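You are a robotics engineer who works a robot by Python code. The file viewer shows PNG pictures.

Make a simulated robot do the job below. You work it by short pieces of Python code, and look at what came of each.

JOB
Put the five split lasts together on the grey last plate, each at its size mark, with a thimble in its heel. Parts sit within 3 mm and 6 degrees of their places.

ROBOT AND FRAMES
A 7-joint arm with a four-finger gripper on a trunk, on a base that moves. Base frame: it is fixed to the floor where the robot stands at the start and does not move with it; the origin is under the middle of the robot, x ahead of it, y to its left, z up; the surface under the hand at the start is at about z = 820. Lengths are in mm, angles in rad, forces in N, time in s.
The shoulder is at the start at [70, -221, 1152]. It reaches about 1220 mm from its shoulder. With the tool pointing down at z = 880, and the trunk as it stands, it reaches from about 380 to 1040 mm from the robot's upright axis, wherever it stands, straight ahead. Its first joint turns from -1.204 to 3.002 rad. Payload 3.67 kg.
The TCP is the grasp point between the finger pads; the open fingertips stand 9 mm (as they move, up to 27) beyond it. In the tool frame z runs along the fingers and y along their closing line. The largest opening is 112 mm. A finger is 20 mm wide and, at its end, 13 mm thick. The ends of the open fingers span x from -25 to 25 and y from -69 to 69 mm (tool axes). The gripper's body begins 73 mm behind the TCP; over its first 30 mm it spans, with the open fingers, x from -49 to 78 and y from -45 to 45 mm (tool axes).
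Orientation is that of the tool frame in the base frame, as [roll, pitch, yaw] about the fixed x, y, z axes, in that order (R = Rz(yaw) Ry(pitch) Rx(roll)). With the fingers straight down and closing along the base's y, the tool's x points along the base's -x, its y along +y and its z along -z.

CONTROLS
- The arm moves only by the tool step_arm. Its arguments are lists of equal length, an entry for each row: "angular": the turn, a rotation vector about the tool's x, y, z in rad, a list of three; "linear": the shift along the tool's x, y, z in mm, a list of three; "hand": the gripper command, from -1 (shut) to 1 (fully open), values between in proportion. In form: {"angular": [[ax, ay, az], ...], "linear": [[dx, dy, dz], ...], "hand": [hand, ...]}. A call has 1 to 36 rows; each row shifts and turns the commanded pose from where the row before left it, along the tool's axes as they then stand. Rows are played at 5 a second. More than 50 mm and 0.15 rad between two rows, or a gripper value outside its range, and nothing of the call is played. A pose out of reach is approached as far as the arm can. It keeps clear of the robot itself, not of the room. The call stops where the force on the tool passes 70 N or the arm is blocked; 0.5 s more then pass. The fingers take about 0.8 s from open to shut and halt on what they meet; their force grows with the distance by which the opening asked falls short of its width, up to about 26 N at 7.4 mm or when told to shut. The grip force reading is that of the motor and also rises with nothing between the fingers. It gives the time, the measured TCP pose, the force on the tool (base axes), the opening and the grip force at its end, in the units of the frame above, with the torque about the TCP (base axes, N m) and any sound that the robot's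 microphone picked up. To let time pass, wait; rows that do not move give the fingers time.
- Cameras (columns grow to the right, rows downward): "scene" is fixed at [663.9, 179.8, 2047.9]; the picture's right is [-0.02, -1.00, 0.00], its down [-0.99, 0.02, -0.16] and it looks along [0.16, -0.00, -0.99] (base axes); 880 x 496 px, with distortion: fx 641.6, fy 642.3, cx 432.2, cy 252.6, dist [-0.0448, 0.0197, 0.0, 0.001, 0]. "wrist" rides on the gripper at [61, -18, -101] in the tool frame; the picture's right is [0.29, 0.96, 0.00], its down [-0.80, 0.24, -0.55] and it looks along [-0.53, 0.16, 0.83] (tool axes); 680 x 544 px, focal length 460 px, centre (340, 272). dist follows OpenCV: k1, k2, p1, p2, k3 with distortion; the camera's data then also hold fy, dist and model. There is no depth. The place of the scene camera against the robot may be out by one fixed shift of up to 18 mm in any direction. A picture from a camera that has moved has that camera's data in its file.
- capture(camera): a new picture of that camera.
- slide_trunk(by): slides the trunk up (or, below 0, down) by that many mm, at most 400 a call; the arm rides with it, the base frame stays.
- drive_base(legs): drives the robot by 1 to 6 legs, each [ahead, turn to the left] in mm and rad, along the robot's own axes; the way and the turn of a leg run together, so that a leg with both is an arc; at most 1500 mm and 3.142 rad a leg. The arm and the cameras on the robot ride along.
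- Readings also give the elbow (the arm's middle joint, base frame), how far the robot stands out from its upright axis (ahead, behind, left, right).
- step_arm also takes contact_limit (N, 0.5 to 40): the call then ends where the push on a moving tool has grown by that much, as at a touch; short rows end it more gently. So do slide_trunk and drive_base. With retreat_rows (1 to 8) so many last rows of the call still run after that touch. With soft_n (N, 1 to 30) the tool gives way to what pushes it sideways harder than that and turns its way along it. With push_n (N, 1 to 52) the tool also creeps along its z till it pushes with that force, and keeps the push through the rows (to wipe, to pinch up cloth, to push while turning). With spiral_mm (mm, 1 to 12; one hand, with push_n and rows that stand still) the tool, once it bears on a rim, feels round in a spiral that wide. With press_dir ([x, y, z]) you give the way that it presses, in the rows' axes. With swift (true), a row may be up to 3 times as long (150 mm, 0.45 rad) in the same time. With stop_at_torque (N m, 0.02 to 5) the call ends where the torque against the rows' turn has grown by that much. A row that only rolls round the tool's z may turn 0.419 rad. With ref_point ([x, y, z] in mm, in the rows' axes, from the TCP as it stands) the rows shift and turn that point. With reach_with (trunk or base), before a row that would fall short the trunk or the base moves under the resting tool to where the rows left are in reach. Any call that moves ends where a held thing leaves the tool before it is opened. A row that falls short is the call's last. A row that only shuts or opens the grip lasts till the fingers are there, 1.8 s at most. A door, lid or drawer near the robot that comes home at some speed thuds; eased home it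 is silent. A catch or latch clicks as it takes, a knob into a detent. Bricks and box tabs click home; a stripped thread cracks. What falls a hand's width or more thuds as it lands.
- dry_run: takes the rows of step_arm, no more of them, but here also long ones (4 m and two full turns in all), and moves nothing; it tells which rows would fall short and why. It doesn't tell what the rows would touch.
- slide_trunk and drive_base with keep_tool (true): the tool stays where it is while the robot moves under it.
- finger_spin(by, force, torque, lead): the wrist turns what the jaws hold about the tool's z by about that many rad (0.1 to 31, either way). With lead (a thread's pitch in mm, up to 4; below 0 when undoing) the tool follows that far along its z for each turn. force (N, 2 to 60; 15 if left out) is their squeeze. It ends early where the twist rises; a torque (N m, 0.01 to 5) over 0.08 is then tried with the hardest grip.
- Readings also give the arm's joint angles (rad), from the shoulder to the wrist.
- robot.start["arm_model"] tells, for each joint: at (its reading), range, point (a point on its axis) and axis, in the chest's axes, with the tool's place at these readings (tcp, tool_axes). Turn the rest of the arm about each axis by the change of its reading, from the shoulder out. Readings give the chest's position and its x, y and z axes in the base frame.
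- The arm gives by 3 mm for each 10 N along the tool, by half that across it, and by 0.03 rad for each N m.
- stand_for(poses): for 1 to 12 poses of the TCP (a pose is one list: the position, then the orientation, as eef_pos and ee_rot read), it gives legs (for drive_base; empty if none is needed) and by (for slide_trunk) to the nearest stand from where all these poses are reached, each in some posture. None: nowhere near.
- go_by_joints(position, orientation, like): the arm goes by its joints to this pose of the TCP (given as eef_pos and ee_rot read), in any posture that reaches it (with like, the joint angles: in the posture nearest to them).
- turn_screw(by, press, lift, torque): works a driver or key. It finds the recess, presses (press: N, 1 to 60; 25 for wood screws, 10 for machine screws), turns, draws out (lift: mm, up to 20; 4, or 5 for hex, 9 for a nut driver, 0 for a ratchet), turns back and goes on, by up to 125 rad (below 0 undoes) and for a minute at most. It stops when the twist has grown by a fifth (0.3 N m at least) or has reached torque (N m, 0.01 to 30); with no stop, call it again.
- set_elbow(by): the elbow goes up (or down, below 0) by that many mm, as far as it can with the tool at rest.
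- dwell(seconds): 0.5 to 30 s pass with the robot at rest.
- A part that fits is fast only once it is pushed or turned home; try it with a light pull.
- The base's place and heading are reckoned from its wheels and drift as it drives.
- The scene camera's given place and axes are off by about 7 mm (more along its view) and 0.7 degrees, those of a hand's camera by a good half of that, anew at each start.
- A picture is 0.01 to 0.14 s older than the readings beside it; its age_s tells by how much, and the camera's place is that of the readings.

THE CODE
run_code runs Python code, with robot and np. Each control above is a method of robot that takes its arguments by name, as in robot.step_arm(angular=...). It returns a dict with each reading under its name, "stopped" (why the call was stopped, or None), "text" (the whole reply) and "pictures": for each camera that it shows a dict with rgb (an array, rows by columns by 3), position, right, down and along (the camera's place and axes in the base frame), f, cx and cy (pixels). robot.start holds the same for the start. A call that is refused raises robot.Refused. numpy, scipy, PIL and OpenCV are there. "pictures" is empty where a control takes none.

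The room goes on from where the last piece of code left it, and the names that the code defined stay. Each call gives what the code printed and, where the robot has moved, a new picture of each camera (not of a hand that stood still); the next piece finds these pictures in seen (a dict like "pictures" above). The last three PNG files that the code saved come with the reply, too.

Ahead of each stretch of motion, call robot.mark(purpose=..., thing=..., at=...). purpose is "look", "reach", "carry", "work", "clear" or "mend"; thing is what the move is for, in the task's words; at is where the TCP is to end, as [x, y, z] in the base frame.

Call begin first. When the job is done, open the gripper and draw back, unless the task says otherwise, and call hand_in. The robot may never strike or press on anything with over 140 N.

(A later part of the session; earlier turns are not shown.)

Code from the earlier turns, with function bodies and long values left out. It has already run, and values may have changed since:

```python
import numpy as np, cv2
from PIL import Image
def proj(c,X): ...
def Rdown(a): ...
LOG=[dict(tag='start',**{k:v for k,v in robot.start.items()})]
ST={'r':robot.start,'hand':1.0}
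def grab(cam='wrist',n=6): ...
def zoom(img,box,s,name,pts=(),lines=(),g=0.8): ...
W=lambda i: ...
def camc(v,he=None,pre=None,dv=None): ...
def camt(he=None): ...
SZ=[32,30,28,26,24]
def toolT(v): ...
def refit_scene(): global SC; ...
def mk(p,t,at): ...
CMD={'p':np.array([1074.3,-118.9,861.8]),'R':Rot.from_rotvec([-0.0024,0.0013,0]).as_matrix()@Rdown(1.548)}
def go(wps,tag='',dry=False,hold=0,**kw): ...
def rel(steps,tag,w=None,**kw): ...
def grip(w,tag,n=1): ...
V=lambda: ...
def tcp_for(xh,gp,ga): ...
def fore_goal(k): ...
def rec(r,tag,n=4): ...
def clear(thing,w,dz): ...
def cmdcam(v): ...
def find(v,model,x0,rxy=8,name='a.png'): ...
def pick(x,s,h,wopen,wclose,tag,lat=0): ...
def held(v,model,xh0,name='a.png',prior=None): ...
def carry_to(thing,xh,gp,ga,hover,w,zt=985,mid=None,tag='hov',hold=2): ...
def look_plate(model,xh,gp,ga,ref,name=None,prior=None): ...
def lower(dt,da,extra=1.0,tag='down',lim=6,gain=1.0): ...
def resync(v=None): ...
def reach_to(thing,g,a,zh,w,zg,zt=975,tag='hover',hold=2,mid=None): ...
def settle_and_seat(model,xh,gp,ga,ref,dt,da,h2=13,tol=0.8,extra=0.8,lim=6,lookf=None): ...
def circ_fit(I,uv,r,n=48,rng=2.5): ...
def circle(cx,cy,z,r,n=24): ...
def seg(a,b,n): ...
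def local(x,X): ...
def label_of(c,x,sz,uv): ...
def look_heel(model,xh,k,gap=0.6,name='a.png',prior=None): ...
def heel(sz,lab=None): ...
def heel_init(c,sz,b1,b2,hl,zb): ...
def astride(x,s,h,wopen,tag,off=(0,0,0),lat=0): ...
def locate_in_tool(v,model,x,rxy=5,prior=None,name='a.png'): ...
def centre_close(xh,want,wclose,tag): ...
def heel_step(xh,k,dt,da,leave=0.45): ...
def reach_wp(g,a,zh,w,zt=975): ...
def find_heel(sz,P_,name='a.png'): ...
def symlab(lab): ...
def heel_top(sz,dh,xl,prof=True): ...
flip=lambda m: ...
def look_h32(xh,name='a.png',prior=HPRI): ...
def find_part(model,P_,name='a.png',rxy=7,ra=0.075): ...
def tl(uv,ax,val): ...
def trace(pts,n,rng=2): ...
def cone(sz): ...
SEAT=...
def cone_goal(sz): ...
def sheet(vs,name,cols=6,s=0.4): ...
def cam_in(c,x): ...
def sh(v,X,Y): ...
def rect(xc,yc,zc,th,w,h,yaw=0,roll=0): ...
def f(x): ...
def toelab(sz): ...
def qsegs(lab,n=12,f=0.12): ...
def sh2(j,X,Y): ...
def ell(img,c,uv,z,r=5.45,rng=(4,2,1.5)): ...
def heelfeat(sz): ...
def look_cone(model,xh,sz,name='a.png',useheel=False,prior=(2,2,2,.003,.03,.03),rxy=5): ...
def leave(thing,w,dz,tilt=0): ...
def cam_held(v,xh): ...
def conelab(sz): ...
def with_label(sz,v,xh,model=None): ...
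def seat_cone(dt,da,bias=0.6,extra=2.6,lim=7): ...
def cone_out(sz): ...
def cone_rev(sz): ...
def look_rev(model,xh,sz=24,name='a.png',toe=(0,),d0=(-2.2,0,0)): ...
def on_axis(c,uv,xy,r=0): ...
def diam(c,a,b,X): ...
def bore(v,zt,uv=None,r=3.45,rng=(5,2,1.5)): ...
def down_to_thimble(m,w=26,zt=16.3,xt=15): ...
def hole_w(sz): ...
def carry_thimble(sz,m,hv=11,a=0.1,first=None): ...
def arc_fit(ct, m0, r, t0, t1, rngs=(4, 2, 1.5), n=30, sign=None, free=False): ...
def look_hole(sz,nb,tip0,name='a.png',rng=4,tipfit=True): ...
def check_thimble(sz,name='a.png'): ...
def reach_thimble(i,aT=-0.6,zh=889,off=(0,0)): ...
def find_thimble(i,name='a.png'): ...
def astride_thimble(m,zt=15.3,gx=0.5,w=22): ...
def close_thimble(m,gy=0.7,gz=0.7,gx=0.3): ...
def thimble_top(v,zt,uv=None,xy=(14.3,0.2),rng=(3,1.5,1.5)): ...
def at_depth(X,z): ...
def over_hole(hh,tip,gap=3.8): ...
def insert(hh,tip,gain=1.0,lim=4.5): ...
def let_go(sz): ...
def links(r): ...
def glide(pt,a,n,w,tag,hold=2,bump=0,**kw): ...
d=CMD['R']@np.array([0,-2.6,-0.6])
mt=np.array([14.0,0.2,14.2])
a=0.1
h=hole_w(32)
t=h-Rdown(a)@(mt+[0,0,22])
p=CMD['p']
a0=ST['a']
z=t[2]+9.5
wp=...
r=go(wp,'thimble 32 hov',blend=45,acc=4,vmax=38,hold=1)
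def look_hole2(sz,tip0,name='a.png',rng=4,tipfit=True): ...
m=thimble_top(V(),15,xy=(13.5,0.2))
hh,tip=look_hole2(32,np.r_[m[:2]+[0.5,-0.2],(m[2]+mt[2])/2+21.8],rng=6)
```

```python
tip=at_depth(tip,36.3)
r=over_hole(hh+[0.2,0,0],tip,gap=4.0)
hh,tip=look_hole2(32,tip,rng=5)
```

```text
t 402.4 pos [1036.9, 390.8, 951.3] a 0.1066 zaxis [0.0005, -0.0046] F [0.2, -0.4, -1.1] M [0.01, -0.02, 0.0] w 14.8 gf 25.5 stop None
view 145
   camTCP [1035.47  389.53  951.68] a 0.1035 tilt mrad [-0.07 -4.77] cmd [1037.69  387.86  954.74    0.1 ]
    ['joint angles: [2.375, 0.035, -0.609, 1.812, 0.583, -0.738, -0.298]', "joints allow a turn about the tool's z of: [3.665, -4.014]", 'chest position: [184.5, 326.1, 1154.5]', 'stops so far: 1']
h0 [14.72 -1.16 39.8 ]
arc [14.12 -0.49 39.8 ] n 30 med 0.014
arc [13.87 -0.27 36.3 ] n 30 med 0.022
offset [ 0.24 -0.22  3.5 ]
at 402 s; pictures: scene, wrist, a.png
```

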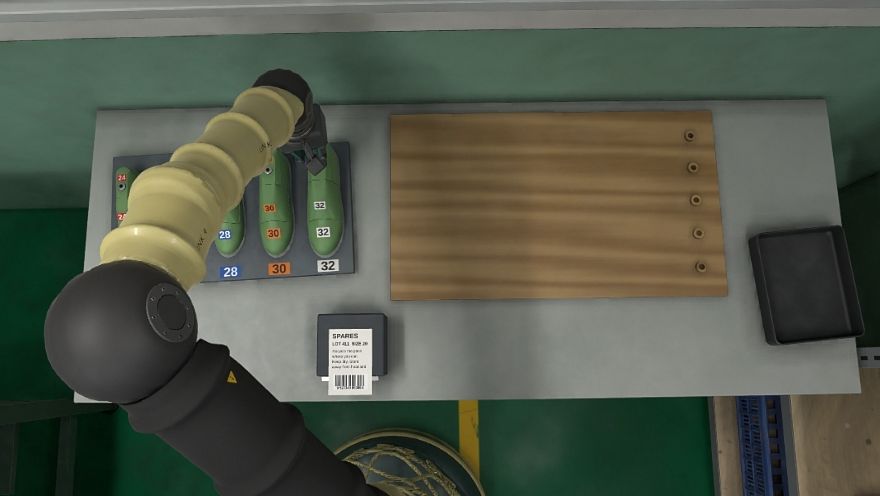

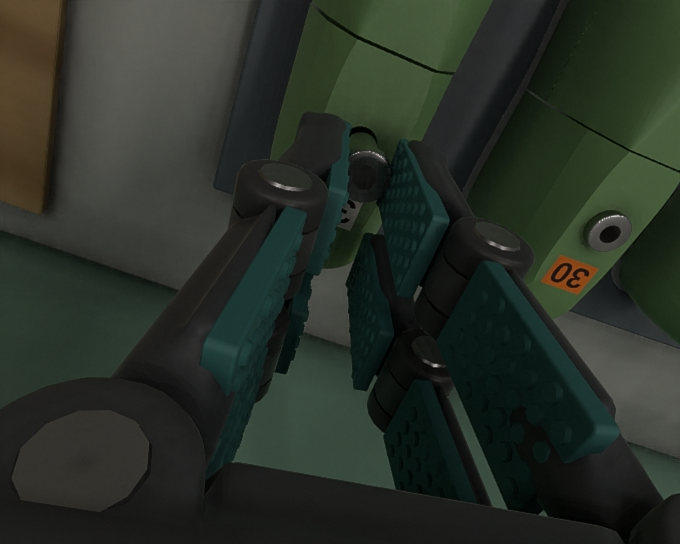

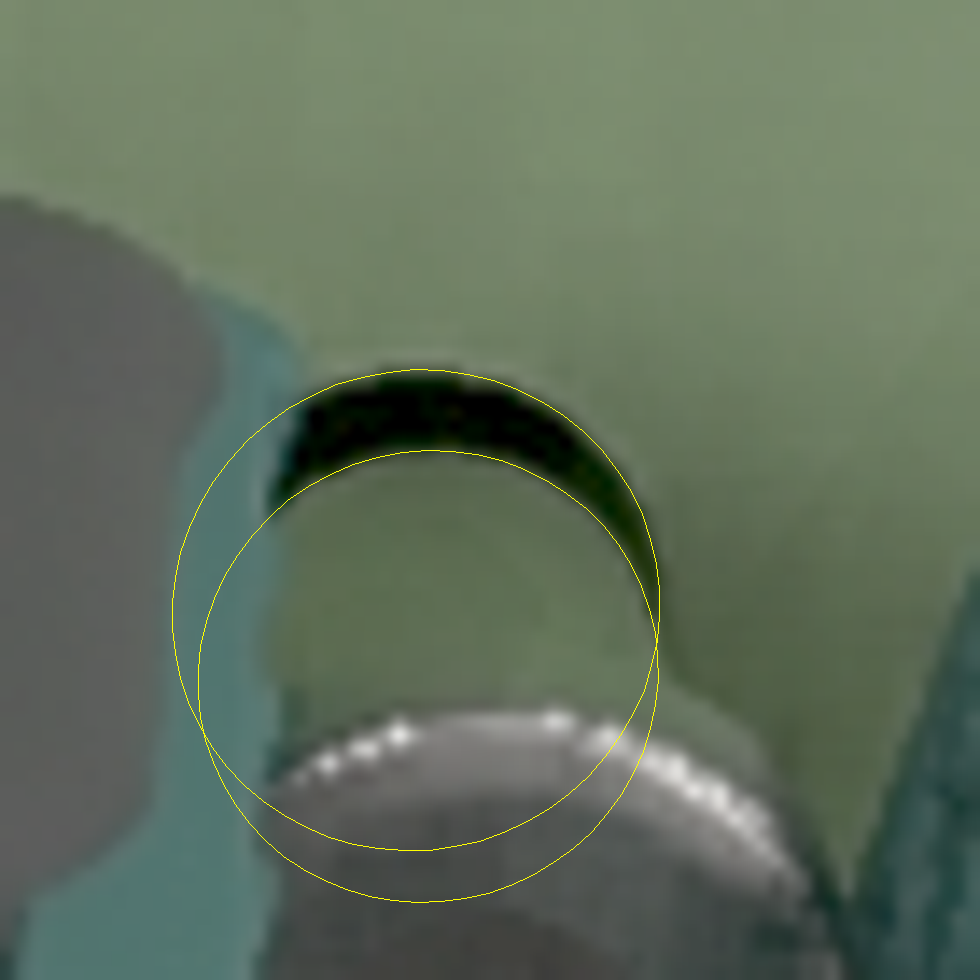

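```python
r=insert(hh,tip); print('heel top in tool z',toolT(V())[0][2]-hole_w(32)[2],r['eef_pos'][2]-hole_w(32)[2])
```

```text
t 404.8 pos [1036.9, 390.7, 934.0] a 0.1036 zaxis [0.0011, -0.0105] F [-0.4, -2.2, 1.3] M [-0.08, 0.02, 0.03] w 14.8 gf 26.0 stop stopped in row 8: the force on the tool changed by as much as was asked; the commanded pose now lies on the row's line, as far along as the tool got
view 146
   camTCP [1036.14  391.45  934.14] a 0.1069 tilt mrad [ 0.41 -7.43] cmd [1037.47  387.61  935.54    0.1 ]
    ['joint angles: [2.351, 0.04, -0.604, 1.812, 0.602, -0.719, -0.312]', "joints allow a turn about the tool's z of: [3.665, -4.014]", 'chest position: [184.2, 326.3, 1154.3]', 'stops so far: 1']
heel top in tool z 21.84315593913948 21.700000000000045
at 405 s; pictures: scene, wrist, a.png
```

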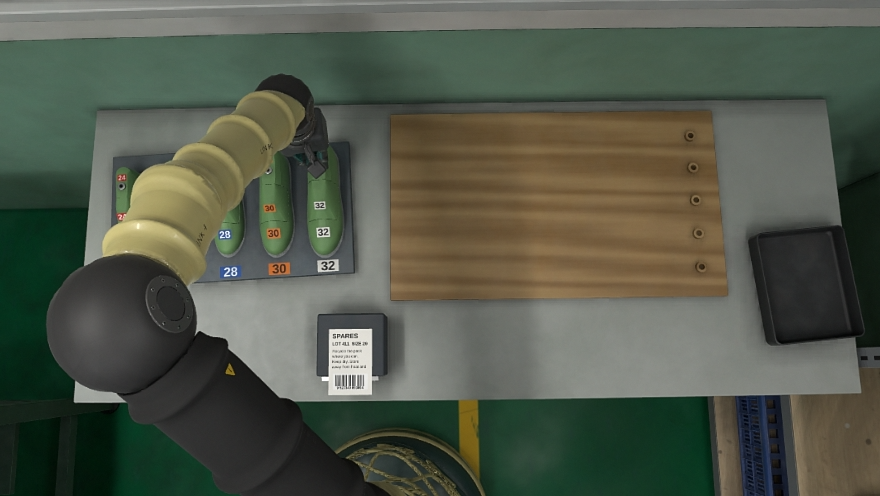

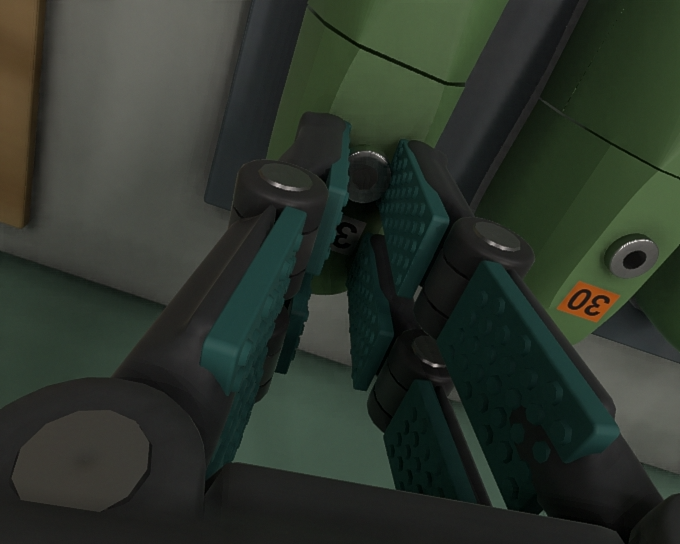

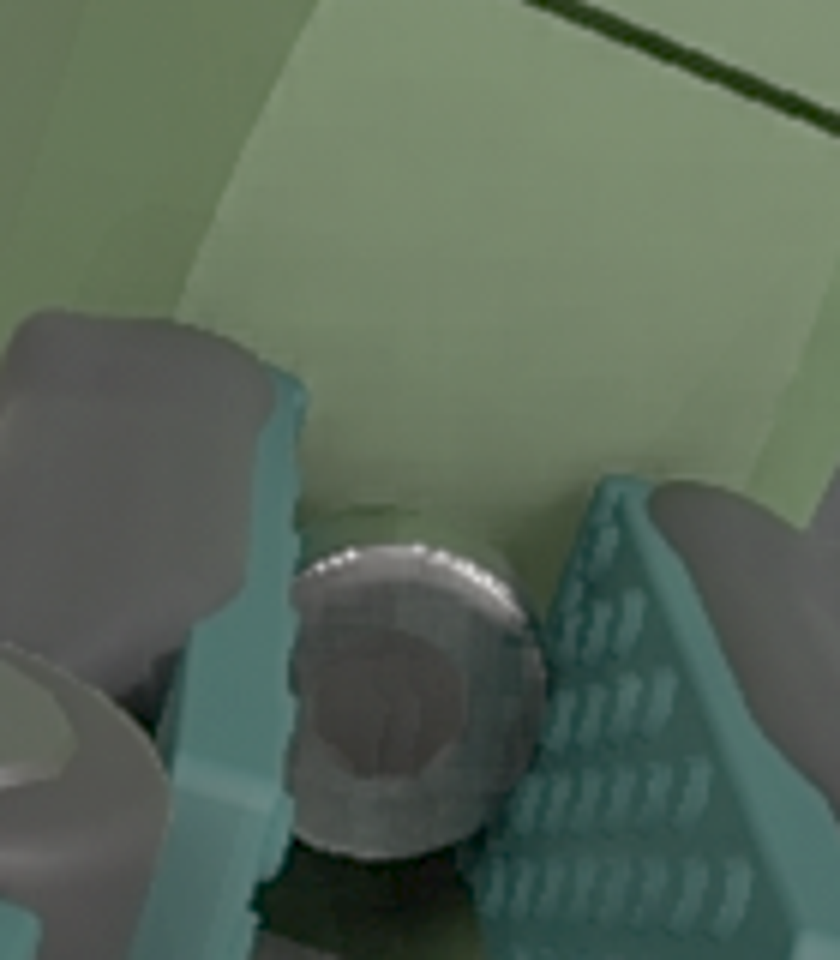

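```python
mk('clear','thimble for last 32',CMD['p']+[0,0,28])
r=rel([(0,0,1.2,0),(0,0,8,0),(0,0,18,0)],'clear',w=[28,30,36])
m=check_thimble(32)
```

```text
t 405.9 pos [1033.7, 389.4, 960.2] a 0.1046 zaxis [0.009, 0.0004] F [0.5, 0.7, -0.2] M [0.0, 0.02, -0.02] w 35.6 gf 0.1 stop None
view 147
   camTCP [1034.64  390.37  960.88] a 0.1054 tilt mrad [ 7.   -1.44] cmd [1037.47  387.61  961.34    0.1 ]
    ['joint angles: [2.393, 0.028, -0.614, 1.822, 0.588, -0.74, -0.307]', "joints allow a turn about the tool's z of: [3.665, -4.014]", 'chest position: [184.5, 326.4, 1154.3]', 'stops so far: 1']
bore [12.51 -0.87 44.49] r 3.454 e 0.019
top by size [11.91 -0.61 46.45]
expected top [13.   -1.35 44.49] height over heel by size 2.0442519736322993
at 406 s; pictures: scene, wrist, a.png
```

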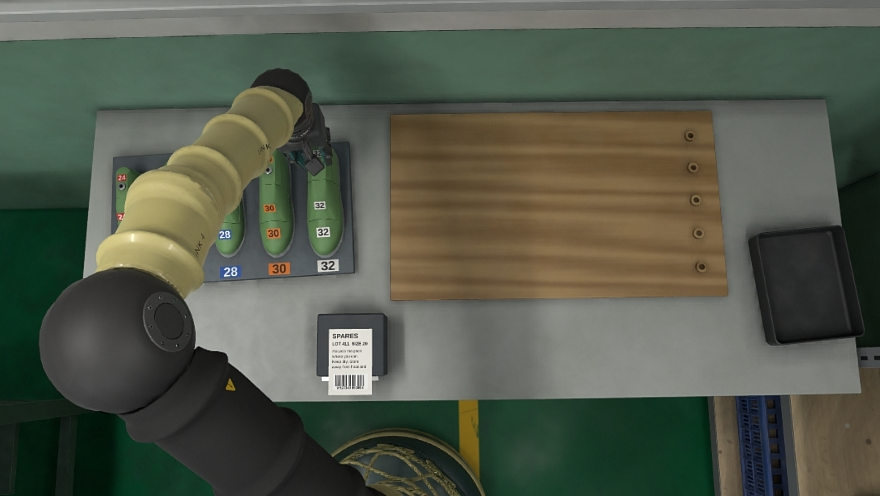

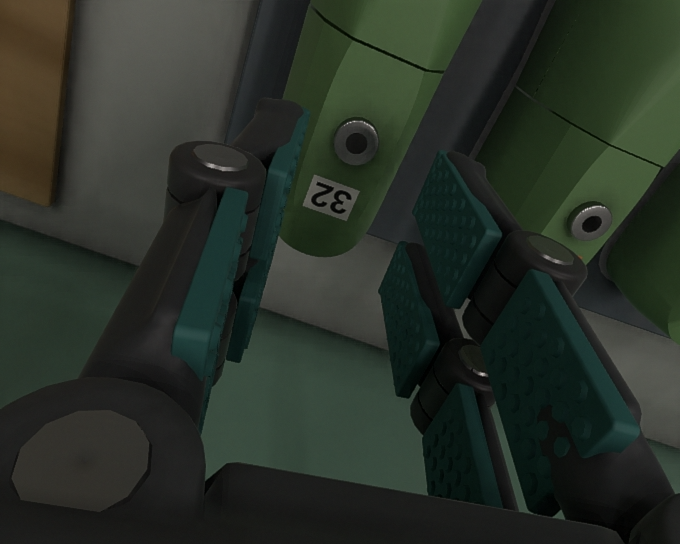

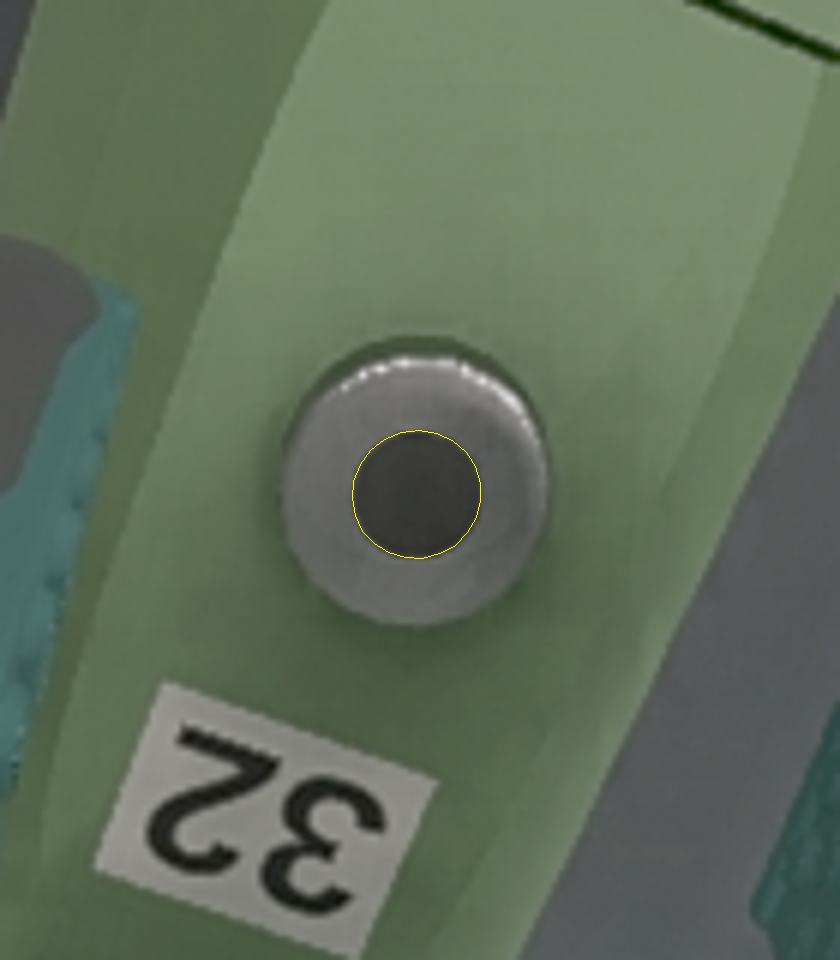

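```python
p=CMD['p']; mk('clear','the five lasts',(880,90,1010))
r=go([(p[0]-6,p[1]-10,995,0.1,60),(880,90,1010,0.7,110)],'draw back',blend=45,acc=9,vmax=40)
Ssc=dict(SC,rgb=grab('scene',8)['rgb']); zoom(Ssc['rgb'],(100,130,365,300),5,'a.png',g=0.8)
for k,sz in enumerate(SZ):
    gp,ga=fore_goal(k); x0=np.r_[SEAT[sz][:2],840.3,0,0,SEAT[sz][2]]
    print(sz,'forepart seated vs mark',np.round(x0[:2]-gp[:2],2),'yaw deg %.2f'%np.degrees(x0[5]-ga))
```

```text
t 408.8 pos [877.5, 93.1, 1012.4] a 0.7006 zaxis [-0.001, -0.0003] F [0.4, -0.3, 1.0] M [0.02, 0.0, 0.0] w 110.0 gf 0.1 stop None
view 148
   camTCP [ 876.25   93.45 1010.99] a 0.7000 tilt mrad [-1.12 -1.38] cmd [ 880.    90.  1010.     0.7]
    ['joint angles: [2.873, 0.276, -0.967, 2.22, 0.133, -0.55, -1.059]', "joints allow a turn about the tool's z of: [5.061, -2.094]", 'chest position: [183.4, 325.1, 1154.4]', 'stops so far: 1']
32 forepart seated vs mark [-0.01  0.17] yaw deg -0.08
30 forepart seated vs mark [-0.13  0.27] yaw deg 0.27
28 forepart seated vs mark [-0.45  0.27] yaw deg 0.84
26 forepart seated vs mark [-0.07  0.17] yaw deg 0.33
24 forepart seated vs mark [0.21 0.27] yaw deg 0.96
at 409 s; pictures: scene, wrist, a.png
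```

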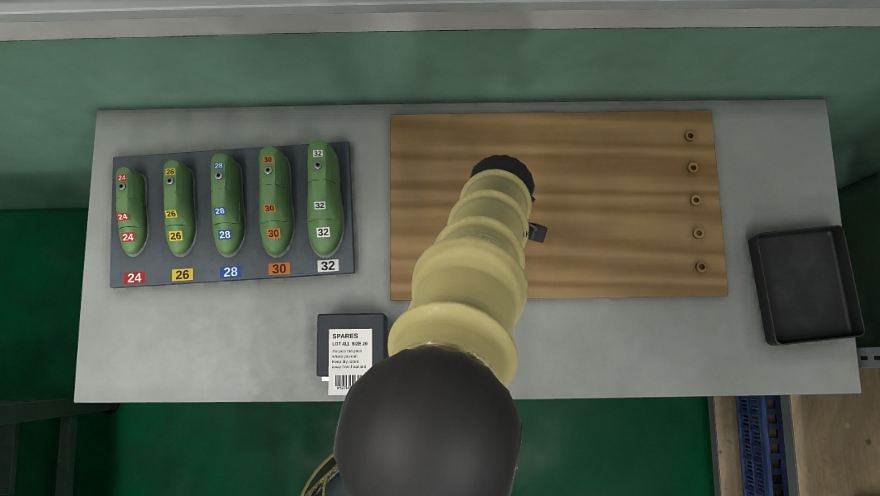

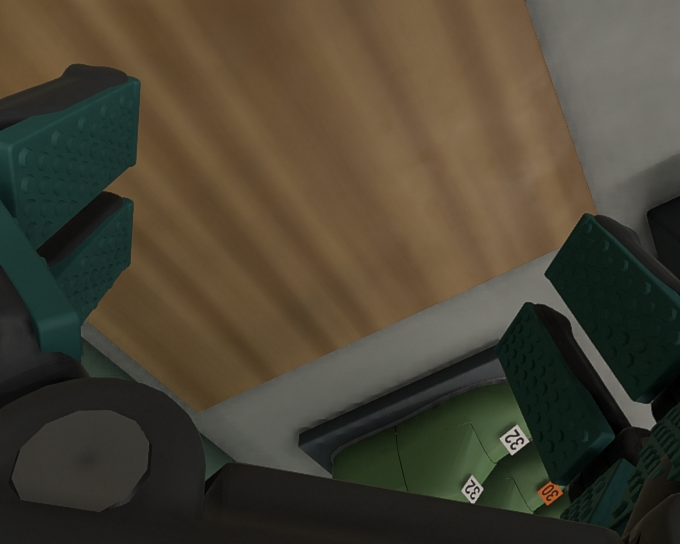

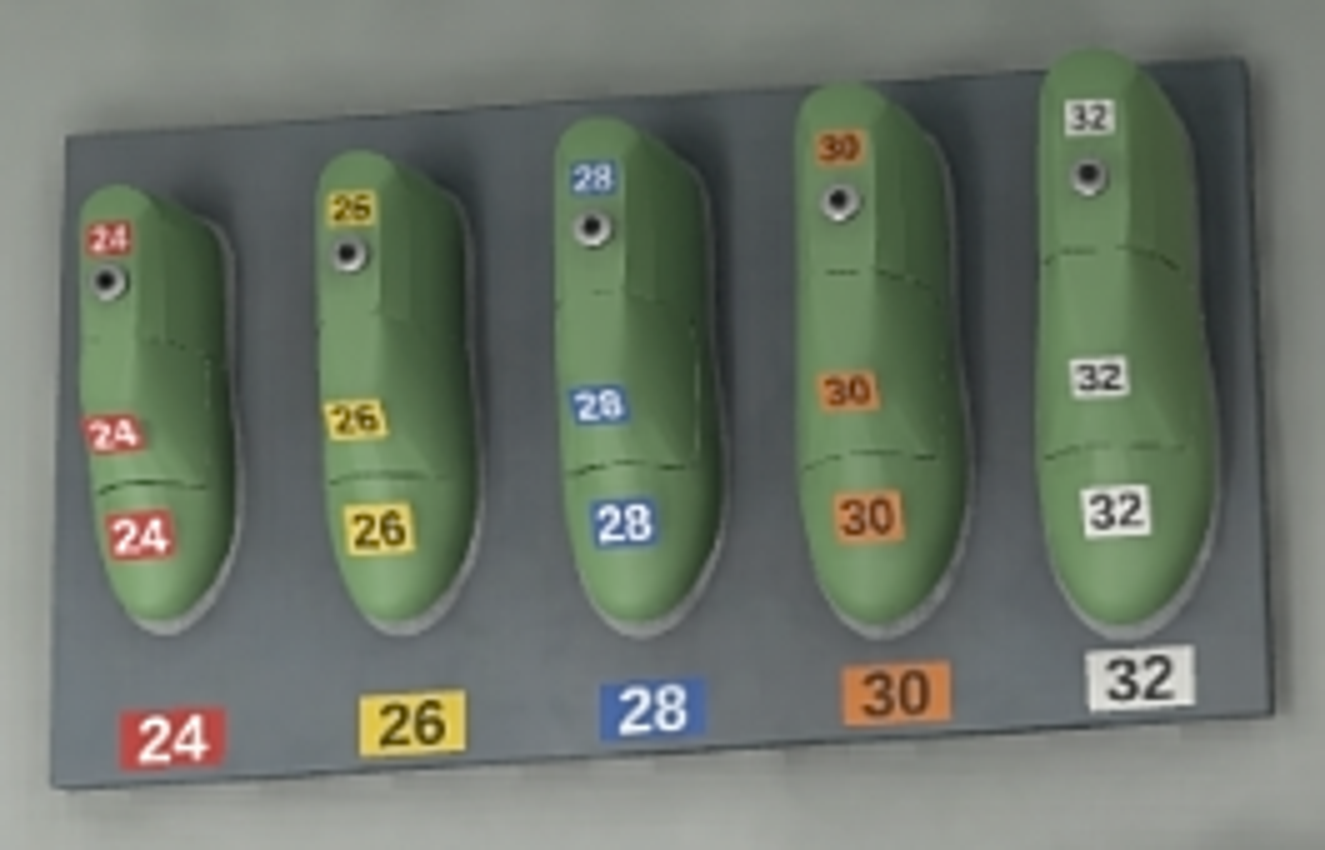

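```python
im=Image.new('RGB',(4*400,400))
for j,(v,u) in enumerate([(119,(636,254)),(126,(631,254)),(134,(640,250)),(146,(631,256))]): im.paste(zoom(W(v)['rgb'],(u[0]-45,u[1]-40,u[0]+35,u[1]+40),5,None,g=0.6),(j*400,0))
im.save('a.png')
A=robot.start['pictures']['scene']['rgb']; Image.fromarray(np.vstack([A,Ssc['rgb']])).save('b.png')
```

```text
at 409 s; pictures: a.png, b.png
```

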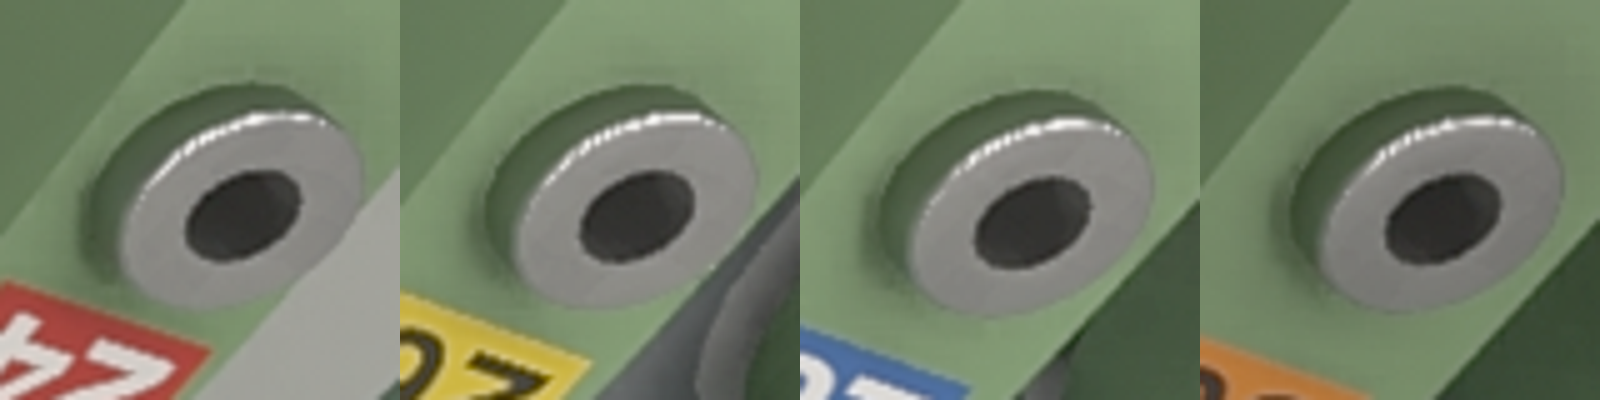

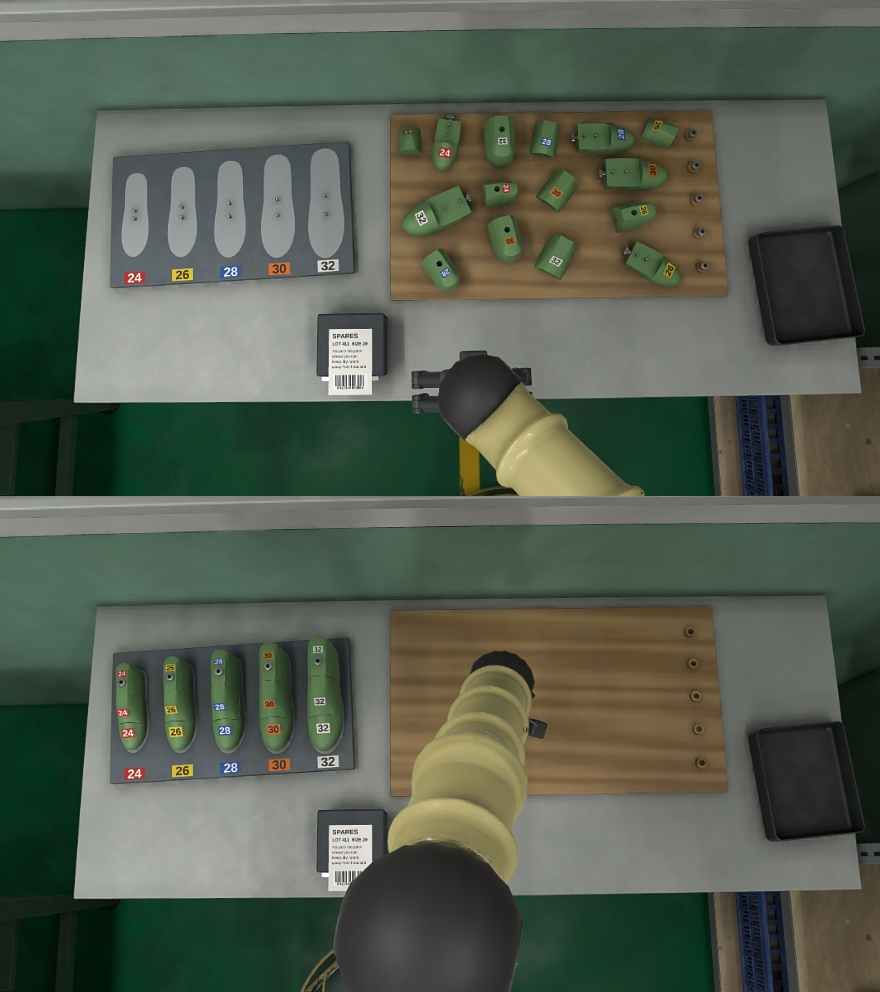

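Request:
hand_in()

```text
Handed in.
```

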